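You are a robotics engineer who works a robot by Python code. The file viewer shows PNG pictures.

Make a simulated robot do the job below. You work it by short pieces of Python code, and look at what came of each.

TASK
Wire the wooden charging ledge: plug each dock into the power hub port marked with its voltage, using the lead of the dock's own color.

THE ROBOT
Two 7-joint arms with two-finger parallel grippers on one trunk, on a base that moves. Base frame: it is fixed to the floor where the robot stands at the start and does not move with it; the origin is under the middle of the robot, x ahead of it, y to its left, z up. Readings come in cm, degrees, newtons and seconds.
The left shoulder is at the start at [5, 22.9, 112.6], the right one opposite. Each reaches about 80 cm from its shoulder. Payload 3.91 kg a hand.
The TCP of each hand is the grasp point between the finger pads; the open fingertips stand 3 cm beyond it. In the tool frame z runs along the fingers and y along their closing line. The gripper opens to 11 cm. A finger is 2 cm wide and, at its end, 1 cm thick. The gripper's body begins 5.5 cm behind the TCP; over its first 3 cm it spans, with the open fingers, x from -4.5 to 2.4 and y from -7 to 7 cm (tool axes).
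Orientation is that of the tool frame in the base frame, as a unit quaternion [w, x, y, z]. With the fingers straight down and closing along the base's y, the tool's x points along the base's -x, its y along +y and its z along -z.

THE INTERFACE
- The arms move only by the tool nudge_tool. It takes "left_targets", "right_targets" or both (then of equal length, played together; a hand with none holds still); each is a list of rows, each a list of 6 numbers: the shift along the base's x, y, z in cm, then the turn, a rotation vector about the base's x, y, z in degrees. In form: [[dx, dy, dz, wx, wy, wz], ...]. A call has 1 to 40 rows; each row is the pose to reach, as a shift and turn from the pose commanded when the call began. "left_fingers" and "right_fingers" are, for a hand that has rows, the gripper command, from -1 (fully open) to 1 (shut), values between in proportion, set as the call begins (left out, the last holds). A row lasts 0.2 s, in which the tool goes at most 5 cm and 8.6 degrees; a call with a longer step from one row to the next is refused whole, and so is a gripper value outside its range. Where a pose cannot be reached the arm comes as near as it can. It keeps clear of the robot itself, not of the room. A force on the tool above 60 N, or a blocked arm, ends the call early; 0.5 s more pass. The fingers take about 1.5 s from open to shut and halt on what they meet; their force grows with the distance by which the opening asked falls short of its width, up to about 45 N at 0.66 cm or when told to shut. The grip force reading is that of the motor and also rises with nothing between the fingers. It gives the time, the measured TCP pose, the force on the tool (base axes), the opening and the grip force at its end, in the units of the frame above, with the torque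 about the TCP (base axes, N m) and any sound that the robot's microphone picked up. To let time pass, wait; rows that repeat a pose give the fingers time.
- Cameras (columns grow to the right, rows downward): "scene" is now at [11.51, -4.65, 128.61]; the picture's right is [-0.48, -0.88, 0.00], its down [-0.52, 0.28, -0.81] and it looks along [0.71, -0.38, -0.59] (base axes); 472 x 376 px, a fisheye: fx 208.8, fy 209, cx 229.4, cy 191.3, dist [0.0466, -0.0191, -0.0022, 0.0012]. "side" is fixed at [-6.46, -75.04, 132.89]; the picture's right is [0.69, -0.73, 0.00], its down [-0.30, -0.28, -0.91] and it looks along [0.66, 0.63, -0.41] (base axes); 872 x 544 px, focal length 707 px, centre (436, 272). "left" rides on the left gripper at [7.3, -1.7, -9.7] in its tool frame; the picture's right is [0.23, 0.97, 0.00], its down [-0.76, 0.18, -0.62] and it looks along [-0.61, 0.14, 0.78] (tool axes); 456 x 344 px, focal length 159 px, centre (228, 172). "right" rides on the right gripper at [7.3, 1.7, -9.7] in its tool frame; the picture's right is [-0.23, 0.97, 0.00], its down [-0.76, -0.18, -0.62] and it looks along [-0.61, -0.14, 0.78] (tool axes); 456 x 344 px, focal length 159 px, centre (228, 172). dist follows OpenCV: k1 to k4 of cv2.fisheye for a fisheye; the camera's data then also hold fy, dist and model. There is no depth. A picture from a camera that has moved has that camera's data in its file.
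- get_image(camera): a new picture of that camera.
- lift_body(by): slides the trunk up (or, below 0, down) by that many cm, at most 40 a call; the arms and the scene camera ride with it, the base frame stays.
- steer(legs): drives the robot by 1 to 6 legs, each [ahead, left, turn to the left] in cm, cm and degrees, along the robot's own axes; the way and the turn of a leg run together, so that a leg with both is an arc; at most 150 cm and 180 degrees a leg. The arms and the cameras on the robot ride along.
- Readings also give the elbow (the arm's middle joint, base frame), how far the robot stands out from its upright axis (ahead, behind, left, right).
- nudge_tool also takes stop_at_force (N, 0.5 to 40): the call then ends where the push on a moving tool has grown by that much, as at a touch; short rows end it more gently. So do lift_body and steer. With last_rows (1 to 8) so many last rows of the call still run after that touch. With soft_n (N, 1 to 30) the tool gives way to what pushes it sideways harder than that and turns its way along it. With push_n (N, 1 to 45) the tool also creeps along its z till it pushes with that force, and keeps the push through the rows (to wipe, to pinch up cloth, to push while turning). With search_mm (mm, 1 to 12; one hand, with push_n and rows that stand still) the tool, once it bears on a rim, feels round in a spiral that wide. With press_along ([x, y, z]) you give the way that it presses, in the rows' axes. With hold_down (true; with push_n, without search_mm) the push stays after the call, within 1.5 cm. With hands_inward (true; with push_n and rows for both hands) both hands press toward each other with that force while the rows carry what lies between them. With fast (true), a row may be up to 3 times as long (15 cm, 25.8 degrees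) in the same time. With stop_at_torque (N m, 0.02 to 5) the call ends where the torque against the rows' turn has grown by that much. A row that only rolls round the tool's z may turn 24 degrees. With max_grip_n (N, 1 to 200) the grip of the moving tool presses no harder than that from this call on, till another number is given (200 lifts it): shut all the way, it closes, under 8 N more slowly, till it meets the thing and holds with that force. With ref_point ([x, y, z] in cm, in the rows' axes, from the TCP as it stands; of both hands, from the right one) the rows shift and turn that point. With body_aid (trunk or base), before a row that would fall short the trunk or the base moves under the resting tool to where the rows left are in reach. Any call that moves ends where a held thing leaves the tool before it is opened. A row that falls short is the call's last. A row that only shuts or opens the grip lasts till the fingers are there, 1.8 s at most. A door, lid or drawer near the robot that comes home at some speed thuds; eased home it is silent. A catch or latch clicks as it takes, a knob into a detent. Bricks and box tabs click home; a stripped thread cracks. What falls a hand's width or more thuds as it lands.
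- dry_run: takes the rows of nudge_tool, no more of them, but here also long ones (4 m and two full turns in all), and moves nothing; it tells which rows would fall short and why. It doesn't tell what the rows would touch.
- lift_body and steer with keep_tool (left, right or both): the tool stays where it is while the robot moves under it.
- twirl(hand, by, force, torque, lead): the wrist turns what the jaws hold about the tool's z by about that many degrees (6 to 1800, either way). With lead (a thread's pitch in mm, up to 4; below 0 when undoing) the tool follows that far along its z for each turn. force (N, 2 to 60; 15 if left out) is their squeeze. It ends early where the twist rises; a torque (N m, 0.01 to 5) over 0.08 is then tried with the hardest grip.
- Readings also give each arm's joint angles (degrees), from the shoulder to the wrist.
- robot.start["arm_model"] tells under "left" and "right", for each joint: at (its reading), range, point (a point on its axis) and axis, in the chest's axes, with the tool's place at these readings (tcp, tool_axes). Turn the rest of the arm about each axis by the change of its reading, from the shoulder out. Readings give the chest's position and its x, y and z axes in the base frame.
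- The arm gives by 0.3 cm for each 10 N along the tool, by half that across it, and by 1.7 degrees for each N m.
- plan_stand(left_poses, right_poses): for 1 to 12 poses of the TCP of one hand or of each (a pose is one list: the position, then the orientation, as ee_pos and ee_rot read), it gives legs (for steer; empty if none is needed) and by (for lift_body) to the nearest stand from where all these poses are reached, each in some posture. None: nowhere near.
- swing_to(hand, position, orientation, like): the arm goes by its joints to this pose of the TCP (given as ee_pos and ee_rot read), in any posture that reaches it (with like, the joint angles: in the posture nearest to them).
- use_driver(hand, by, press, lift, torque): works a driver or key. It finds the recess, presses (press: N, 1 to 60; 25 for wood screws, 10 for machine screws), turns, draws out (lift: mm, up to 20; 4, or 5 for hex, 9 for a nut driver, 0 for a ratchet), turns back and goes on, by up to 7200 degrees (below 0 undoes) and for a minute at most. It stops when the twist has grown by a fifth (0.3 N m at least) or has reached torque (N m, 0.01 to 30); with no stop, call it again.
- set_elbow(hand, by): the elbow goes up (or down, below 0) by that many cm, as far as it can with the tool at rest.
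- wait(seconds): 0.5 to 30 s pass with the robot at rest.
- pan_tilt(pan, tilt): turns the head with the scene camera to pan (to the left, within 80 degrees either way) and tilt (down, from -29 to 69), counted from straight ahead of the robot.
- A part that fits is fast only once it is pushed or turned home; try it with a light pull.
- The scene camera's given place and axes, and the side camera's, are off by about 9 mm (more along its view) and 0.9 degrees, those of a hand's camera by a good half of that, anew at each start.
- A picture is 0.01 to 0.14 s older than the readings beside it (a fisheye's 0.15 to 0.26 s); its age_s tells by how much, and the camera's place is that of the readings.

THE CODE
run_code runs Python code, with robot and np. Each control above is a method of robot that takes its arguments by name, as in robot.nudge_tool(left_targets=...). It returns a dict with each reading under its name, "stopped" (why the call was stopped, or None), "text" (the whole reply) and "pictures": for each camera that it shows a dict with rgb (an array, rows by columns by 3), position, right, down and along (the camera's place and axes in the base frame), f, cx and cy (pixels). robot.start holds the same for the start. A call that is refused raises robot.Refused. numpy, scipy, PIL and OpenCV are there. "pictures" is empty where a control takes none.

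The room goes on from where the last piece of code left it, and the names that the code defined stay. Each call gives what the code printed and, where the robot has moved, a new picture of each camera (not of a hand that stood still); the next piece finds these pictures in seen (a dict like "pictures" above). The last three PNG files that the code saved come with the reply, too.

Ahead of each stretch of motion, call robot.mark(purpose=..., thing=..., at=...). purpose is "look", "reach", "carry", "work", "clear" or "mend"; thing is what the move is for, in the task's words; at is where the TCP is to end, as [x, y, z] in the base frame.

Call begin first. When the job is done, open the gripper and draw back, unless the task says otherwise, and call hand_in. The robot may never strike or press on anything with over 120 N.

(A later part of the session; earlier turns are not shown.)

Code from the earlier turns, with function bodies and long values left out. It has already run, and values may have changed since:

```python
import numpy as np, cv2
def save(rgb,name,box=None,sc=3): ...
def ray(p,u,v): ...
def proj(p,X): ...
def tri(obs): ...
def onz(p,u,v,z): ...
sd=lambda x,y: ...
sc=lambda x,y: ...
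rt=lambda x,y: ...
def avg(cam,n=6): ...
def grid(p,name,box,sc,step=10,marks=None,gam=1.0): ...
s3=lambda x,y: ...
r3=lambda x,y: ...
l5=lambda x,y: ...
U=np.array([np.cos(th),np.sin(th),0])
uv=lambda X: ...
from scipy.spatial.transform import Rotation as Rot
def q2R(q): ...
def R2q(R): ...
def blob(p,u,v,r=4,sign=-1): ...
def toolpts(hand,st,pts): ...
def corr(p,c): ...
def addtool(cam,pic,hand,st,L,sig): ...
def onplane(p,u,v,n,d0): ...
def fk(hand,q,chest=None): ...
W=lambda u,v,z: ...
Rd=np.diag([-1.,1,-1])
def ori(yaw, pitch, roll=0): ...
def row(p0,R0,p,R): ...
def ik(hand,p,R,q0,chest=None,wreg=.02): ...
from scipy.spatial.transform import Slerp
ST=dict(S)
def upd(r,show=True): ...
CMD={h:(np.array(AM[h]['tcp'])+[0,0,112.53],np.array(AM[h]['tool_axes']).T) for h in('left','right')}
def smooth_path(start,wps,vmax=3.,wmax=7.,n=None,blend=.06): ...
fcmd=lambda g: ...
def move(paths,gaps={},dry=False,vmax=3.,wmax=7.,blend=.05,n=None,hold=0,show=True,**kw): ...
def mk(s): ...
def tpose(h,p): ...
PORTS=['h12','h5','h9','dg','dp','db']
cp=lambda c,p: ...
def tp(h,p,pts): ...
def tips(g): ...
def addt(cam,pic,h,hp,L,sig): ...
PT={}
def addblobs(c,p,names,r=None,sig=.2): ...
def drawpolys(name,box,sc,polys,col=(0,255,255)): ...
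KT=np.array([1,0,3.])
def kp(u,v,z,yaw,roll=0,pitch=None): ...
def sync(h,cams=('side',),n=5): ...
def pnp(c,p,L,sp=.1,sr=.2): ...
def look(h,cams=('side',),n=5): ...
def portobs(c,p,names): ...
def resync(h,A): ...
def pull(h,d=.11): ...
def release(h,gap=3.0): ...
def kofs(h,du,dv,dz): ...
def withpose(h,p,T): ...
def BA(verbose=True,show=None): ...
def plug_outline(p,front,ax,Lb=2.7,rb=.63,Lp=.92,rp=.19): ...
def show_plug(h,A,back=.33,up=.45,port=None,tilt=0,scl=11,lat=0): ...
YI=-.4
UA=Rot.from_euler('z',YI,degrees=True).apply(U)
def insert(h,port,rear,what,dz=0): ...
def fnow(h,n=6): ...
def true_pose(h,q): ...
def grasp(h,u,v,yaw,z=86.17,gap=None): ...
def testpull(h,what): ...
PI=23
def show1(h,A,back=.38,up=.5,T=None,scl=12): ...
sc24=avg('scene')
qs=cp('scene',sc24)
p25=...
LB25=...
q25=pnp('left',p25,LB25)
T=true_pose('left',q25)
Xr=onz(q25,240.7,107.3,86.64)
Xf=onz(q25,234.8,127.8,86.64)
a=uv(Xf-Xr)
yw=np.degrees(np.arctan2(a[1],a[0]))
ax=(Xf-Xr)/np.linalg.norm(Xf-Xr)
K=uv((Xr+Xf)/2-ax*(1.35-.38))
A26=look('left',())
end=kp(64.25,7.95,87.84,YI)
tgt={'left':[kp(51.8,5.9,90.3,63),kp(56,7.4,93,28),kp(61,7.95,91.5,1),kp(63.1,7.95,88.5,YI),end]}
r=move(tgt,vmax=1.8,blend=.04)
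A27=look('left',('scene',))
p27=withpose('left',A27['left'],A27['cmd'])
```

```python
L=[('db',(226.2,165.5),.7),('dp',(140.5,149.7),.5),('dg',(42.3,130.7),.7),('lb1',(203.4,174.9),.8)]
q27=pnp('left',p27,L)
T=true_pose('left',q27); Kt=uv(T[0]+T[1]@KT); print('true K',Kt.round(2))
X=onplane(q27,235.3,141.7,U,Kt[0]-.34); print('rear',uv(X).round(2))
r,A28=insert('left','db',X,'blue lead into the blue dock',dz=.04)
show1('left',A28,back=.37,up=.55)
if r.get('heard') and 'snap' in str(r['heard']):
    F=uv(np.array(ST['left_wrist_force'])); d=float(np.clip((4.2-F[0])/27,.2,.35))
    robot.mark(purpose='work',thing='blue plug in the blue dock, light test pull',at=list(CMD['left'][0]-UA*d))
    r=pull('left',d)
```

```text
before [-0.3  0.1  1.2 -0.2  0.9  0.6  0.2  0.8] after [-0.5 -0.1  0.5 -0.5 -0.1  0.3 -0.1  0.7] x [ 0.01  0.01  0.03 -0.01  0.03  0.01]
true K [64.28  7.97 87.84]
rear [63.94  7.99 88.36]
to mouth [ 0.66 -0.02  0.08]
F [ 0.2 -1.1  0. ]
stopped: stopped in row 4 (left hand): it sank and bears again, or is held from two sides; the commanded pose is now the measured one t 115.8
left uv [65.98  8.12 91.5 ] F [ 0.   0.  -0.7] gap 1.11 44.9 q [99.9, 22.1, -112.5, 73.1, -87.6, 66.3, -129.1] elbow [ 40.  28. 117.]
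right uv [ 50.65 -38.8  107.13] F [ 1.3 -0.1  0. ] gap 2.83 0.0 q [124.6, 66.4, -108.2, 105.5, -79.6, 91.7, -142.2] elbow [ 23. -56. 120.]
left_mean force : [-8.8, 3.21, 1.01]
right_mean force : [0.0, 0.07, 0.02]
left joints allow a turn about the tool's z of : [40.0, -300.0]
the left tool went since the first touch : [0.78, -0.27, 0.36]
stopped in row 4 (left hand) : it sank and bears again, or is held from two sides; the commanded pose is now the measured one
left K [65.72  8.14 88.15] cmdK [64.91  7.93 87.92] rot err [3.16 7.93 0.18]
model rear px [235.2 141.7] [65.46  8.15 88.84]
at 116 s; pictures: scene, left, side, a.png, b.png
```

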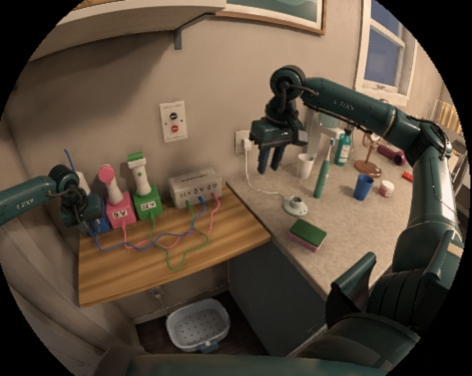

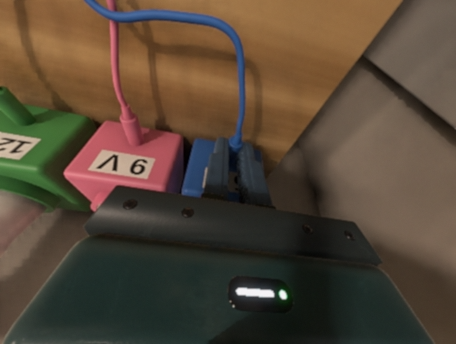

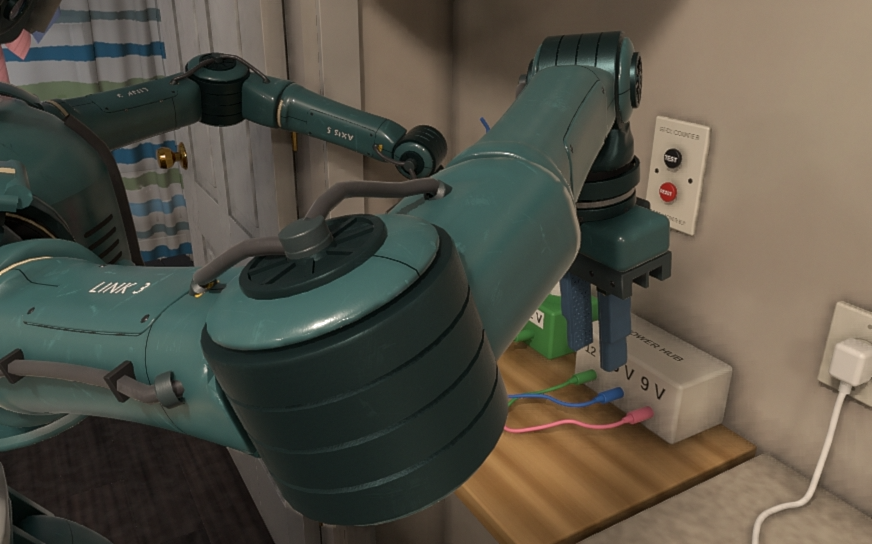

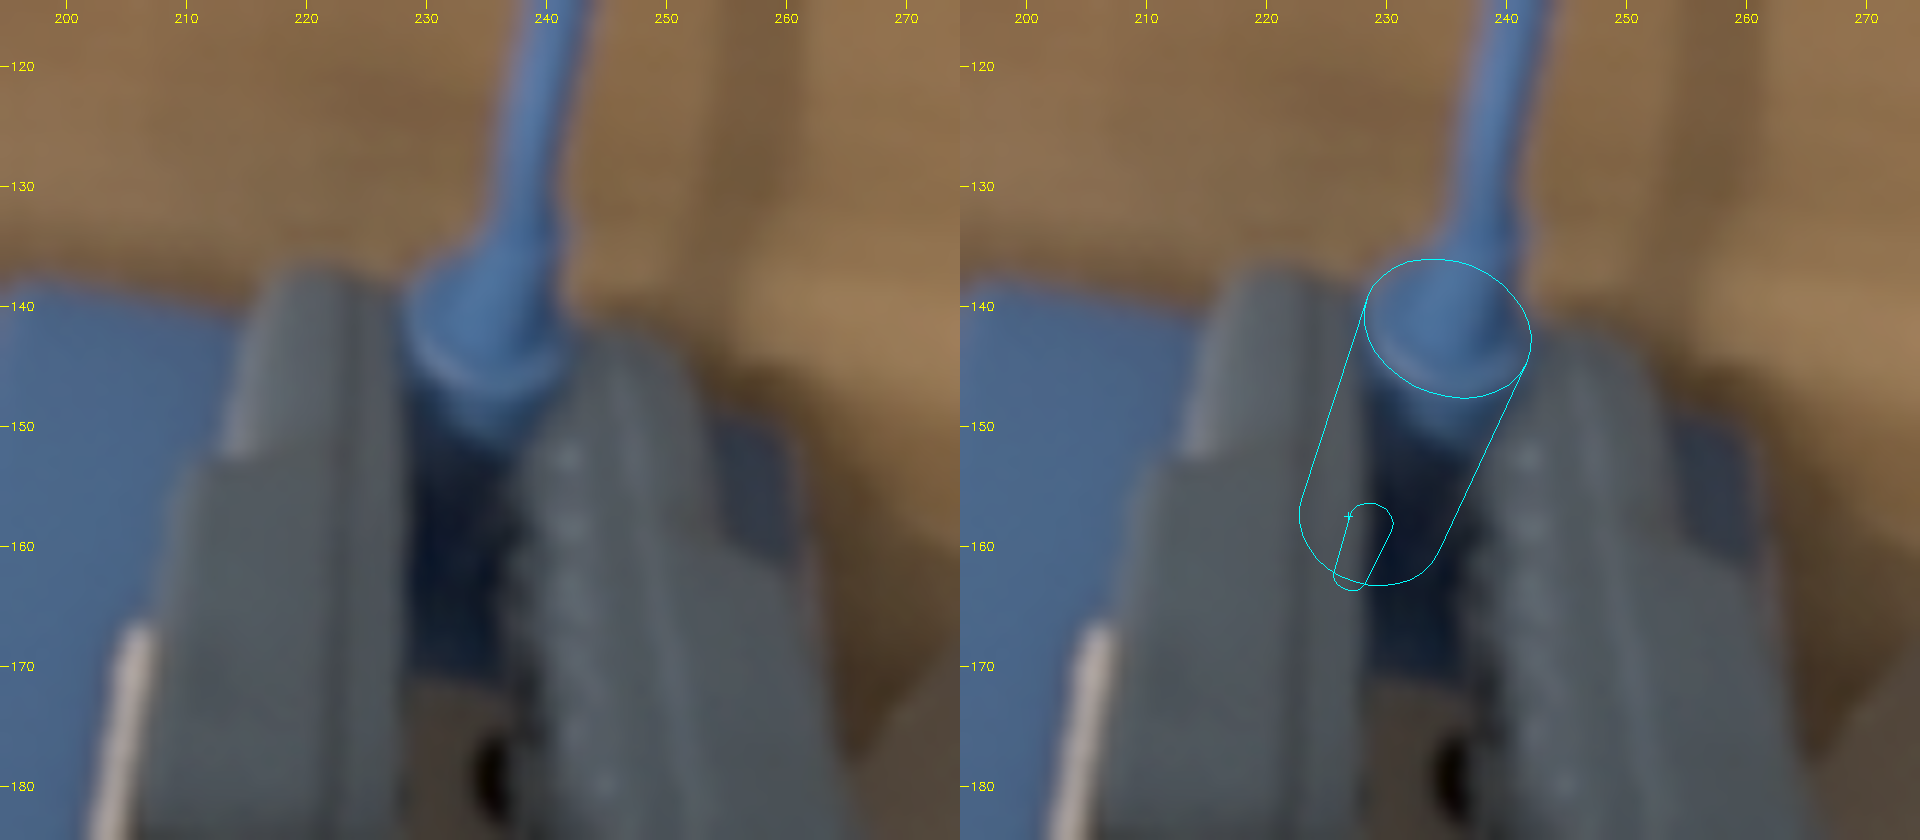

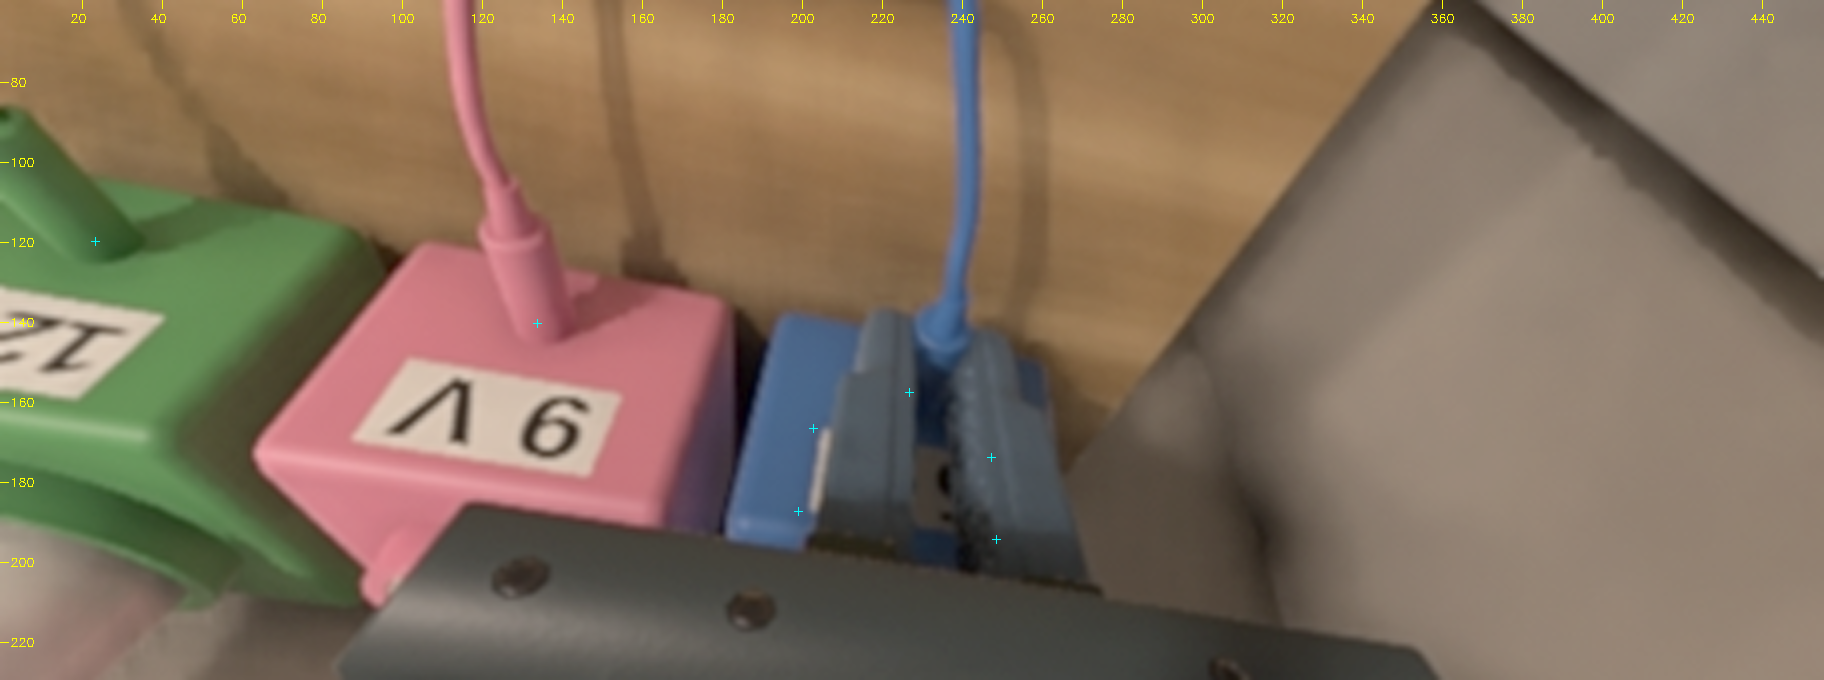

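```python
t,R=CMD['left']; Rp=R@Rd.T@Rot.from_euler('y',PI,degrees=True).as_matrix()
piv=t+R@KT+(2.85-.37)*Rp[:,0]+.55*Rp[:,2]; pt=R.T@(piv-t); print('pivot',uv(piv).round(2))
R1=ori(YI,PI+.5); SL=Slerp([0,1],Rot.from_matrix([R,R1]))
wps=[(piv+UA*.05*s_-SL(s_).as_matrix()@pt,SL(s_).as_matrix()) for s_ in(.5,1.)]
robot.mark(purpose='work',thing='blue lead into the blue dock, straighten and press home',at=list(wps[-1][0]+UA*.1))
r=move({'left':wps},n=5,hold=1)
F=uv(np.array(r['left_wrist_force']))
if np.linalg.norm(F[1:])<6:
    t,R=CMD['left']; d=float(np.clip((12+F[0])/28,0,.45))
    r=move({'left':[(t+UA*d,R)]},n=3,hold=3)
A29=look('left',())
show1('left',A29,back=.37,up=.55,T=tpose('left',A29['left']))
```

```text
pivot [68.28  8.14 88.42]
stopped: None t 117.0
left uv [65.5   8.05 90.98] F [-2.3  1.4 -1.5] gap 1.11 45.1 q [101.2, 25.7, -115.1, 82.8, -98.1, 58.9, -118.8] elbow [ 39.  30. 118.]
right uv [ 50.63 -38.79 107.14] F [0.7 0.1 0.3] gap 2.83 0.1 q [124.6, 66.4, -108.2, 105.5, -79.6, 91.7, -142.2] elbow [ 23. -56. 120.]
left joints allow a turn about the tool's z of : [50.0, -300.0]
stopped: None t 118.3
left uv [65.65  8.09 90.99] F [-7.8  1.9 -0.5] gap 1.11 45.2 q [101.0, 25.3, -115.0, 82.0, -97.9, 59.1, -119.2] elbow [ 39.  30. 118.]
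right uv [ 50.59 -38.79 107.16] F [-0.4  0.6 -0.2] gap 2.83 0.0 q [124.5, 66.4, -108.2, 105.5, -79.6, 91.7, -142.2] elbow [ 23. -56. 120.]
left_mean force : [-7.21, 3.35, 0.3]
right_mean force : [-0.13, -0.12, -0.06]
left joints allow a turn about the tool's z of : [50.0, -300.0]
heard : snap
left K [65.95  7.99 87.84] cmdK [66.2   8.15 87.85] rot err [ 0.28  0.4  -0.03]
model rear px [235.2 141.7] [65.58  7.99 88.39]
at 118 s; pictures: scene, left, side, a.png, b.png
```

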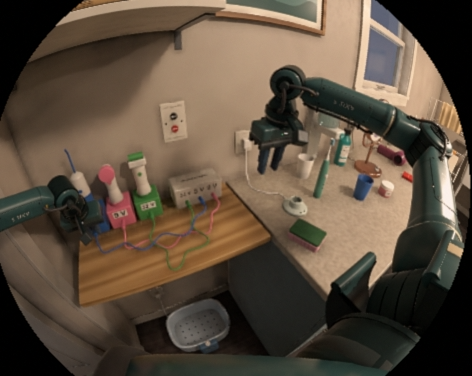

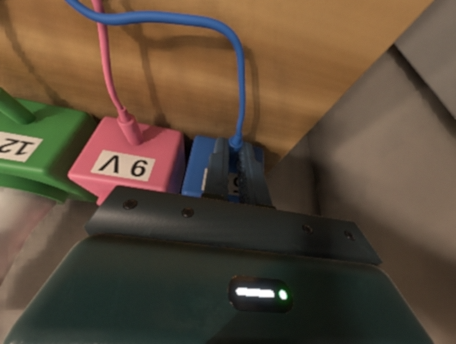

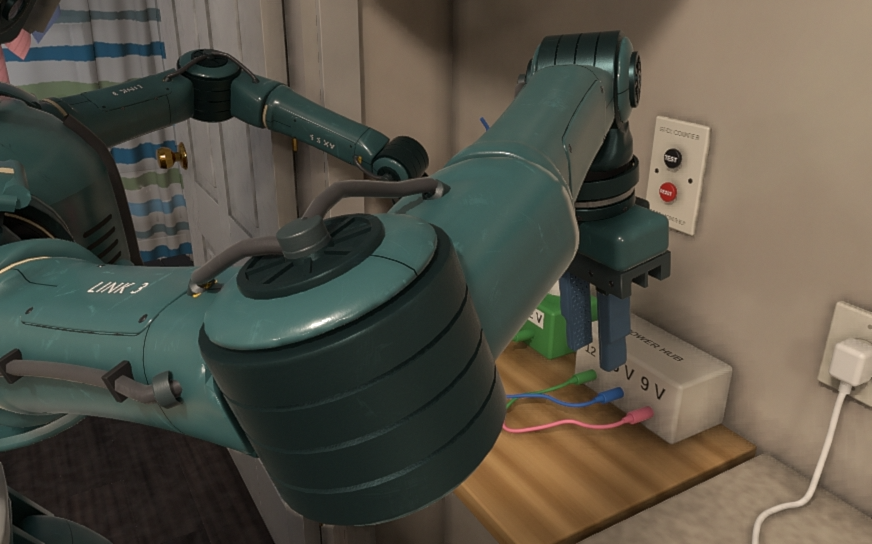

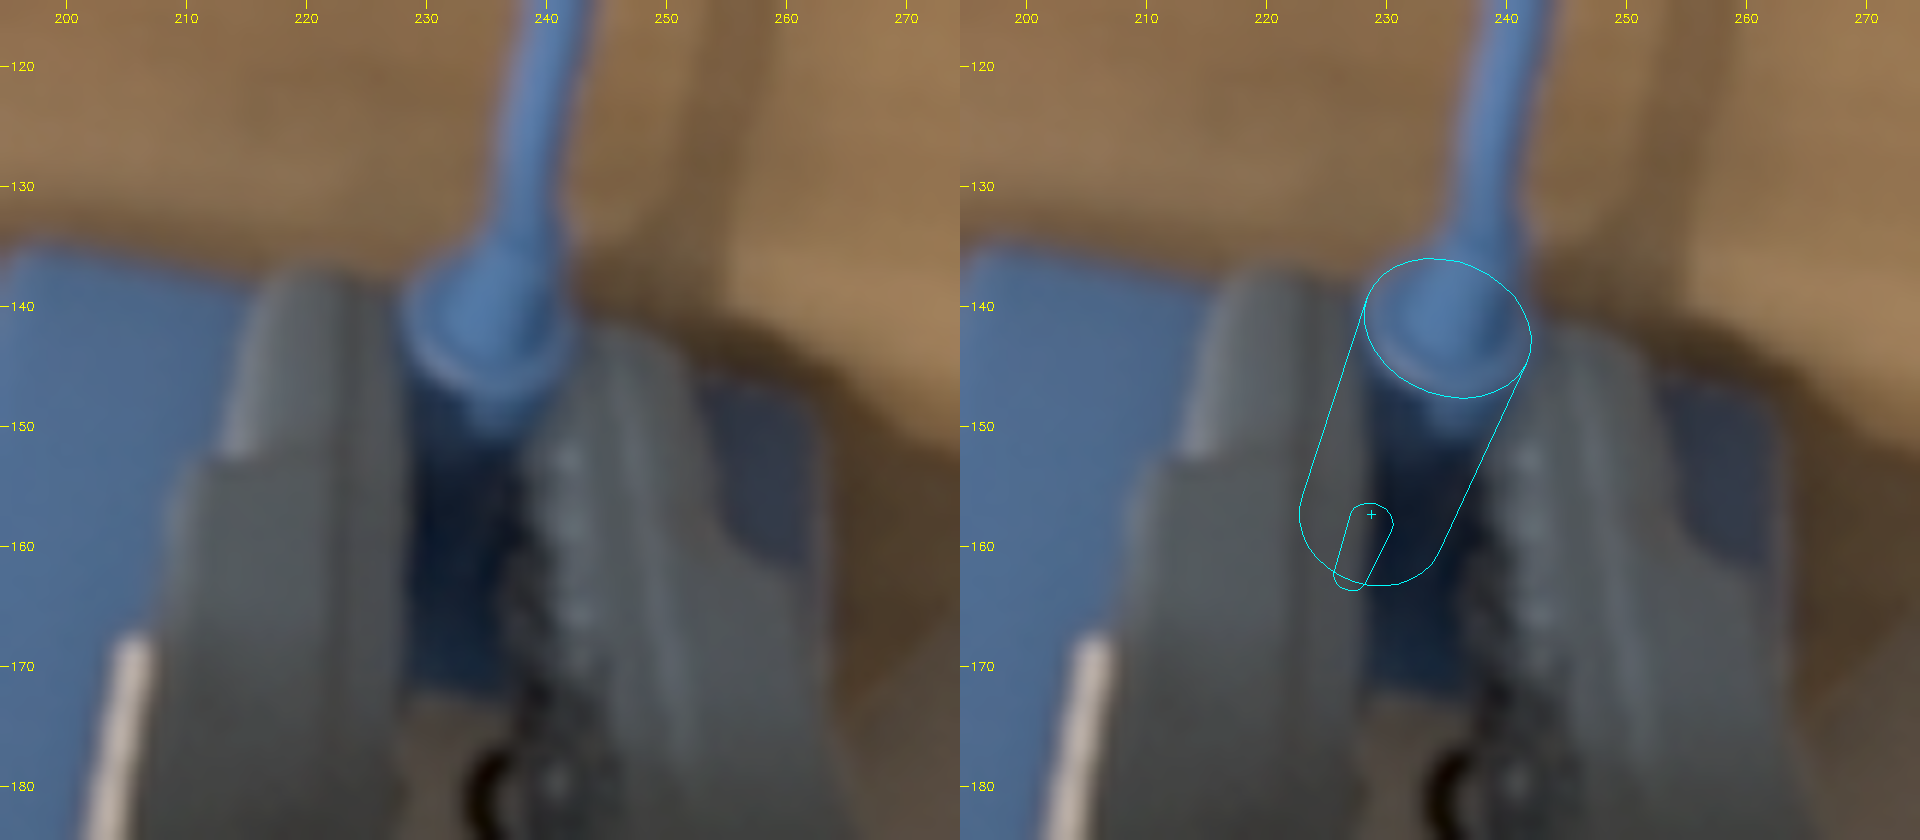

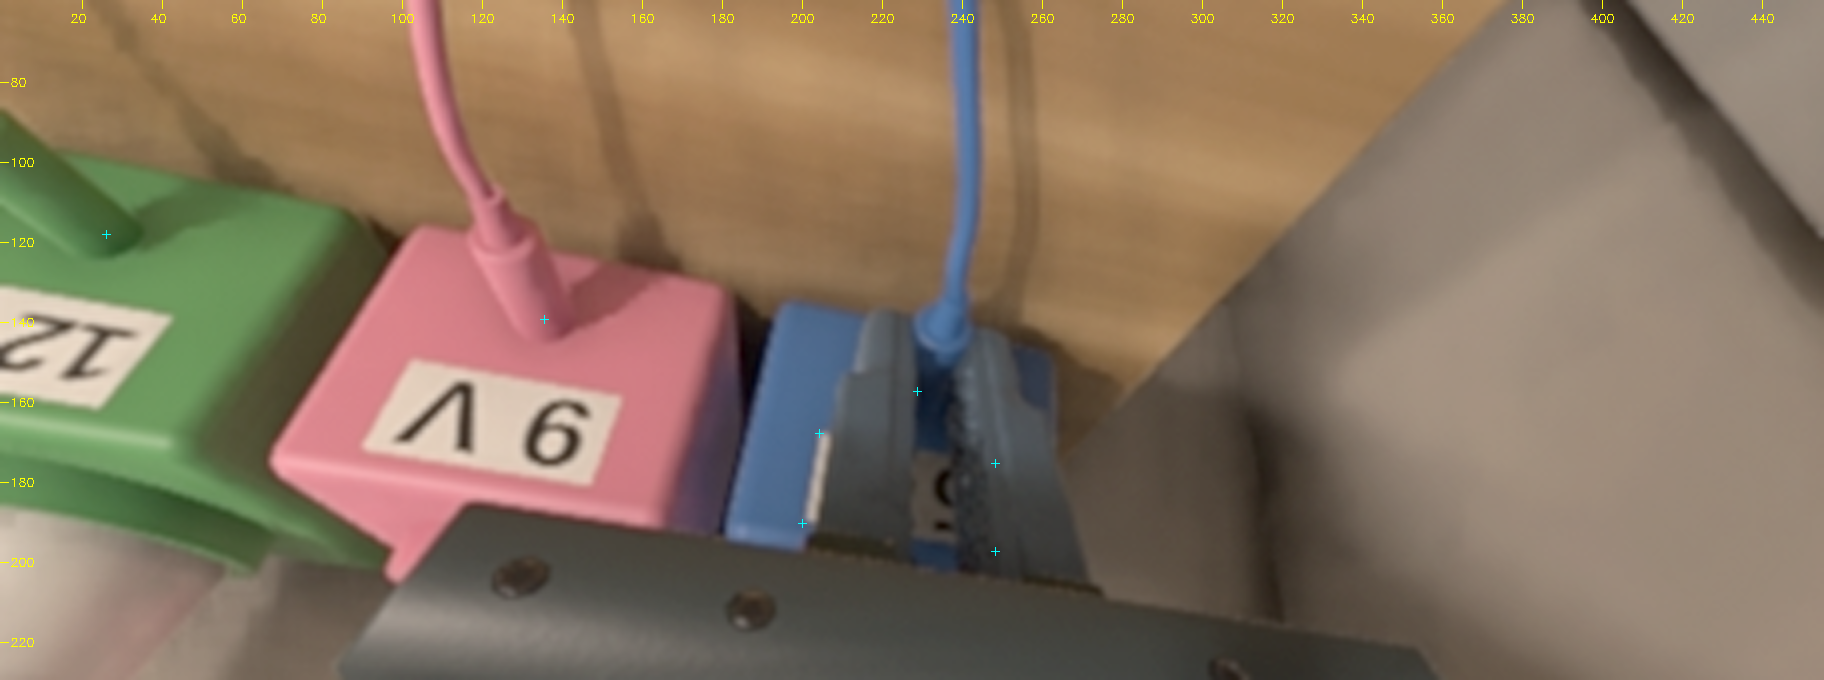

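```python
robot.mark(purpose='work',thing='blue plug in the blue dock, light test pull',at=list(CMD['left'][0]-UA*.38))
r=pull('left',.38)
Fu=uv(np.array(r['left_mean force']))[0]
if Fu<1.8 and not r.get('heard'):
    r=pull('left',float(np.clip((3-Fu)/28,.05,.15))); Fu=uv(np.array(r['left_mean force']))[0]
if Fu>=1.8 and not r.get('heard'):
    park=kp(48,11,101,0,0,15)
    robot.mark(purpose='clear',thing='blue plug in the blue dock',at=list(park[0]))
    r=release('left',3.5); print(r['left_finger_gap'],r.get('heard'),r['stopped'])
    tgt={'left':[kofs('left',-1.6,0,4)+(2.,),park]}
    move(tgt,dry=True)
    r=move(tgt,{'left':8},vmax=3.2)
    A30=look('left',('scene','side','right'))
    grid(A30['scene'],'a.png',(60,130,290,310),6,10,gam=.8)
    im=A30['left']['rgb'][60:230,0:330][::-1,::-1]; save(np.ascontiguousarray(im),'b.png',None,5)
    im=A30['right']['rgb'][0:200,230:456][::-1,::-1]; save(np.ascontiguousarray(im),'c.png',None,6)
```

```text
pull: mean F [ 1.3 -0.9 -1.1] end F [ 1.8 -1.5 -1.2] pos [65.63  8.1  90.96] heard None None
pull: mean F [ 5.2 -1.1 -1.2] end F [ 4.4 -1.6 -0.8] pos [65.62  8.11 90.95] heard None None
3.52 None None
11 every row is in reach
stopped: None t 123.2
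left uv [ 48.32  10.84 104.1 ] F [ 0.4 -0.5 -0.8] gap 8.01 0.1 q [123.1, 44.2, -108.8, 118.7, -81.5, 78.9, -108.5] elbow [ 31.  38. 125.]
right uv [ 50.63 -38.73 107.12] F [-0.1 -0.4  0.3] gap 2.83 0.1 q [124.6, 66.4, -108.1, 105.4, -79.6, 91.7, -142.2] elbow [ 23. -56. 120.]
left joints allow a turn about the tool's z of : [60.0, -290.0]
left K [ 48.05  10.89 101.04] cmdK [ 48.  11. 101.] rot err [ 0.24 -0.17 -0.07]
at 123 s; pictures: scene, left, side, a.png, b.png, c.png
```

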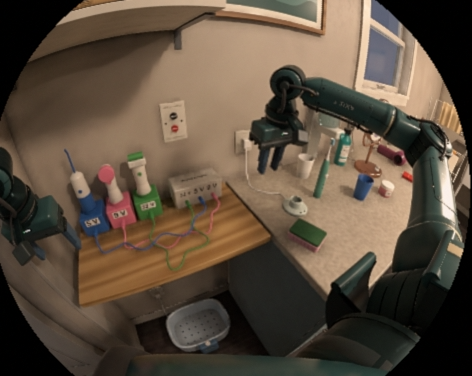

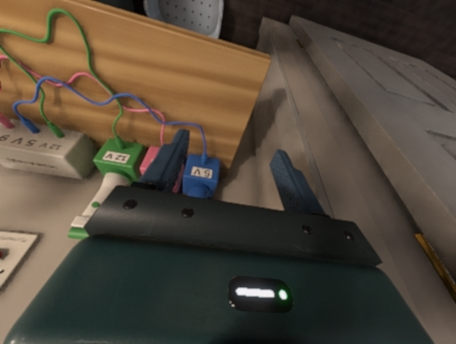

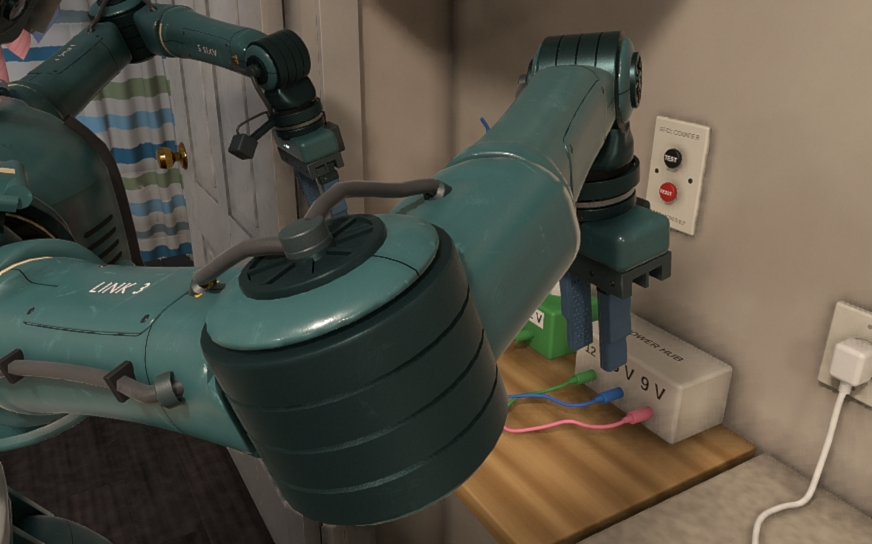

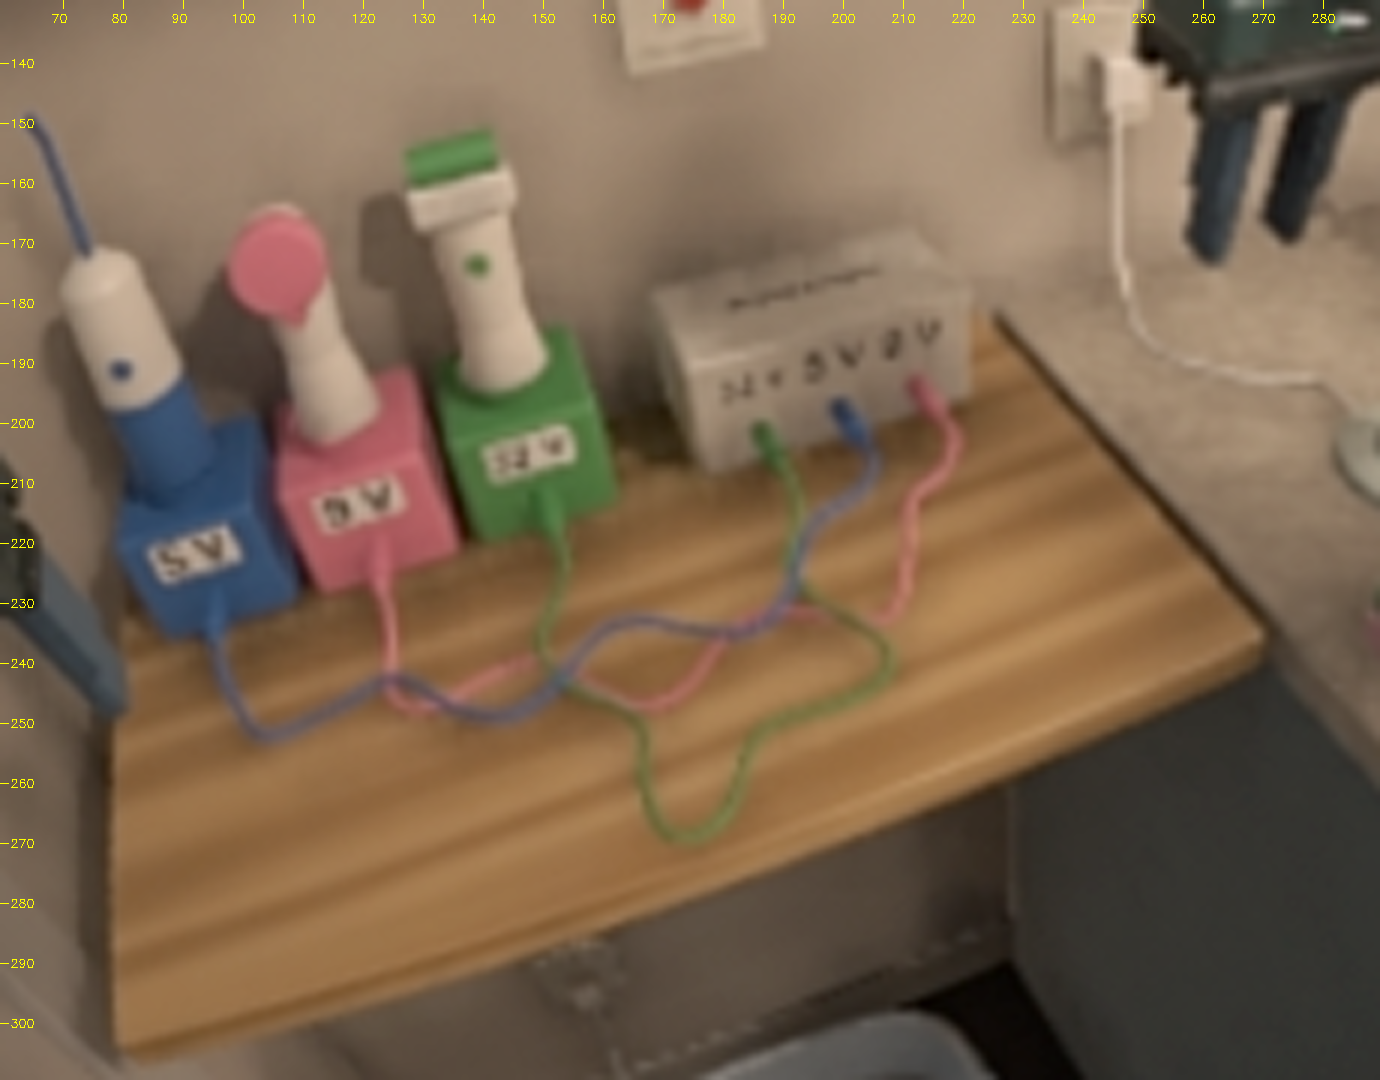

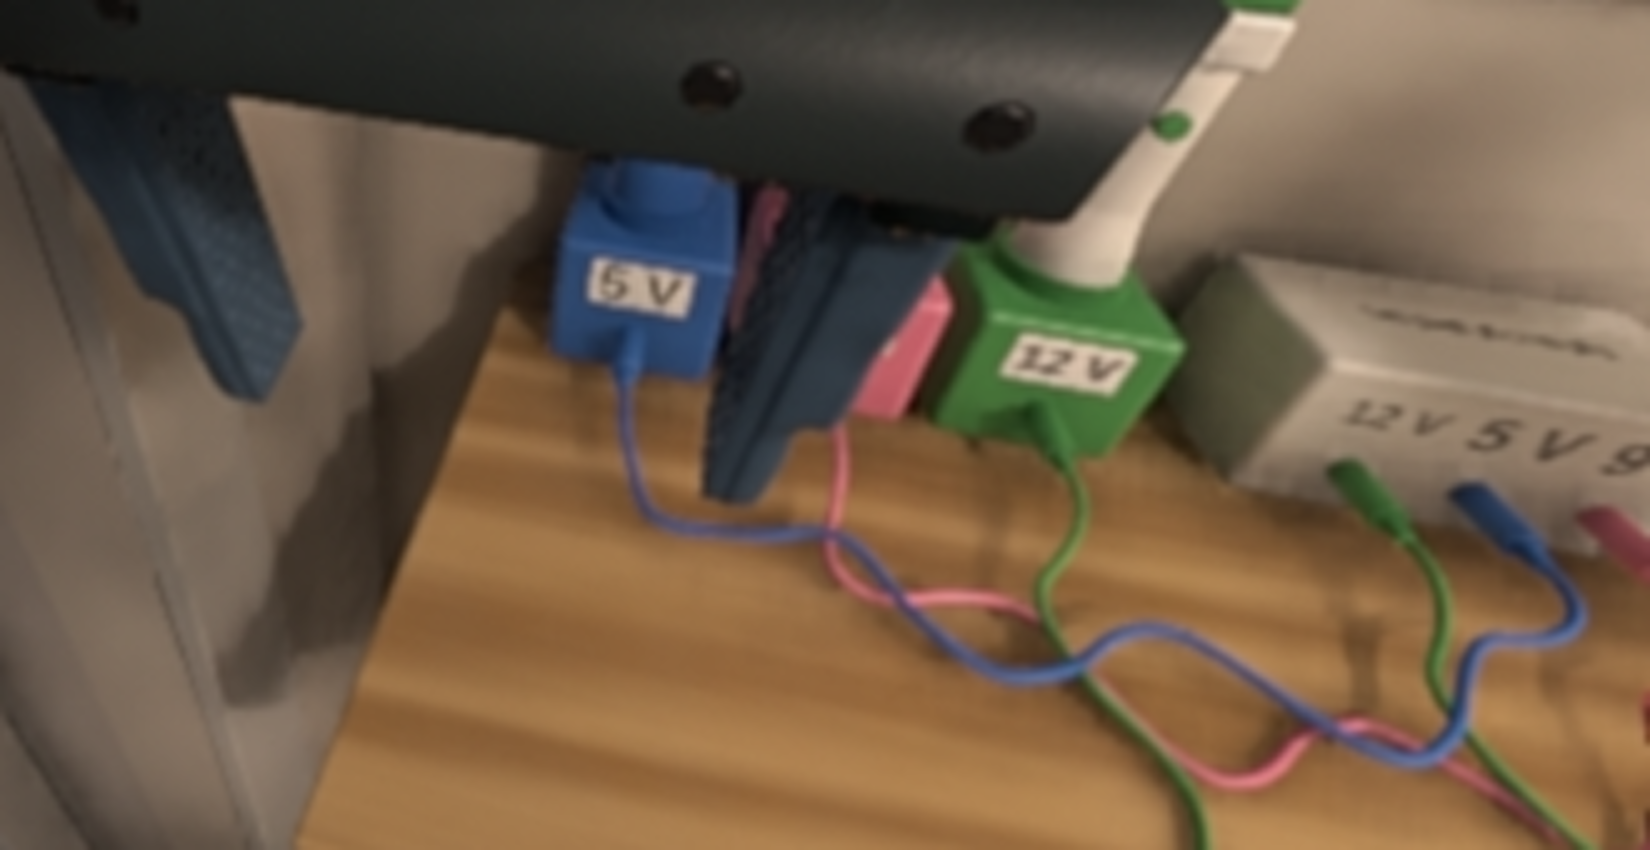

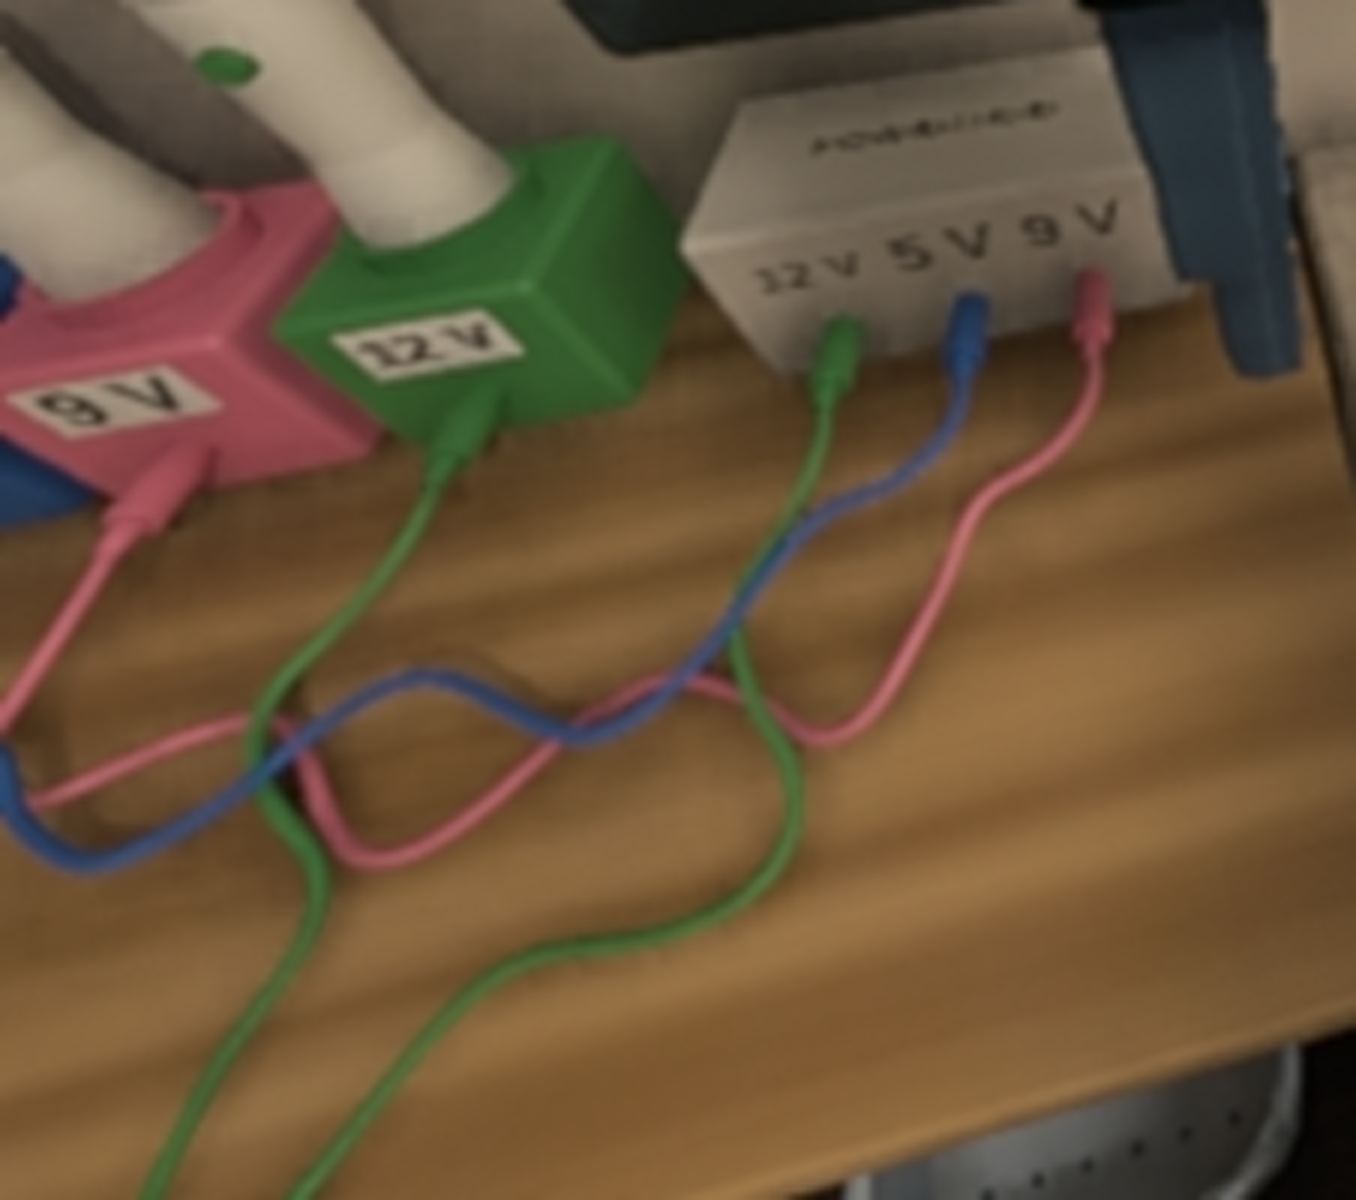

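Request:
hand_in()

```text
Handed in.
```

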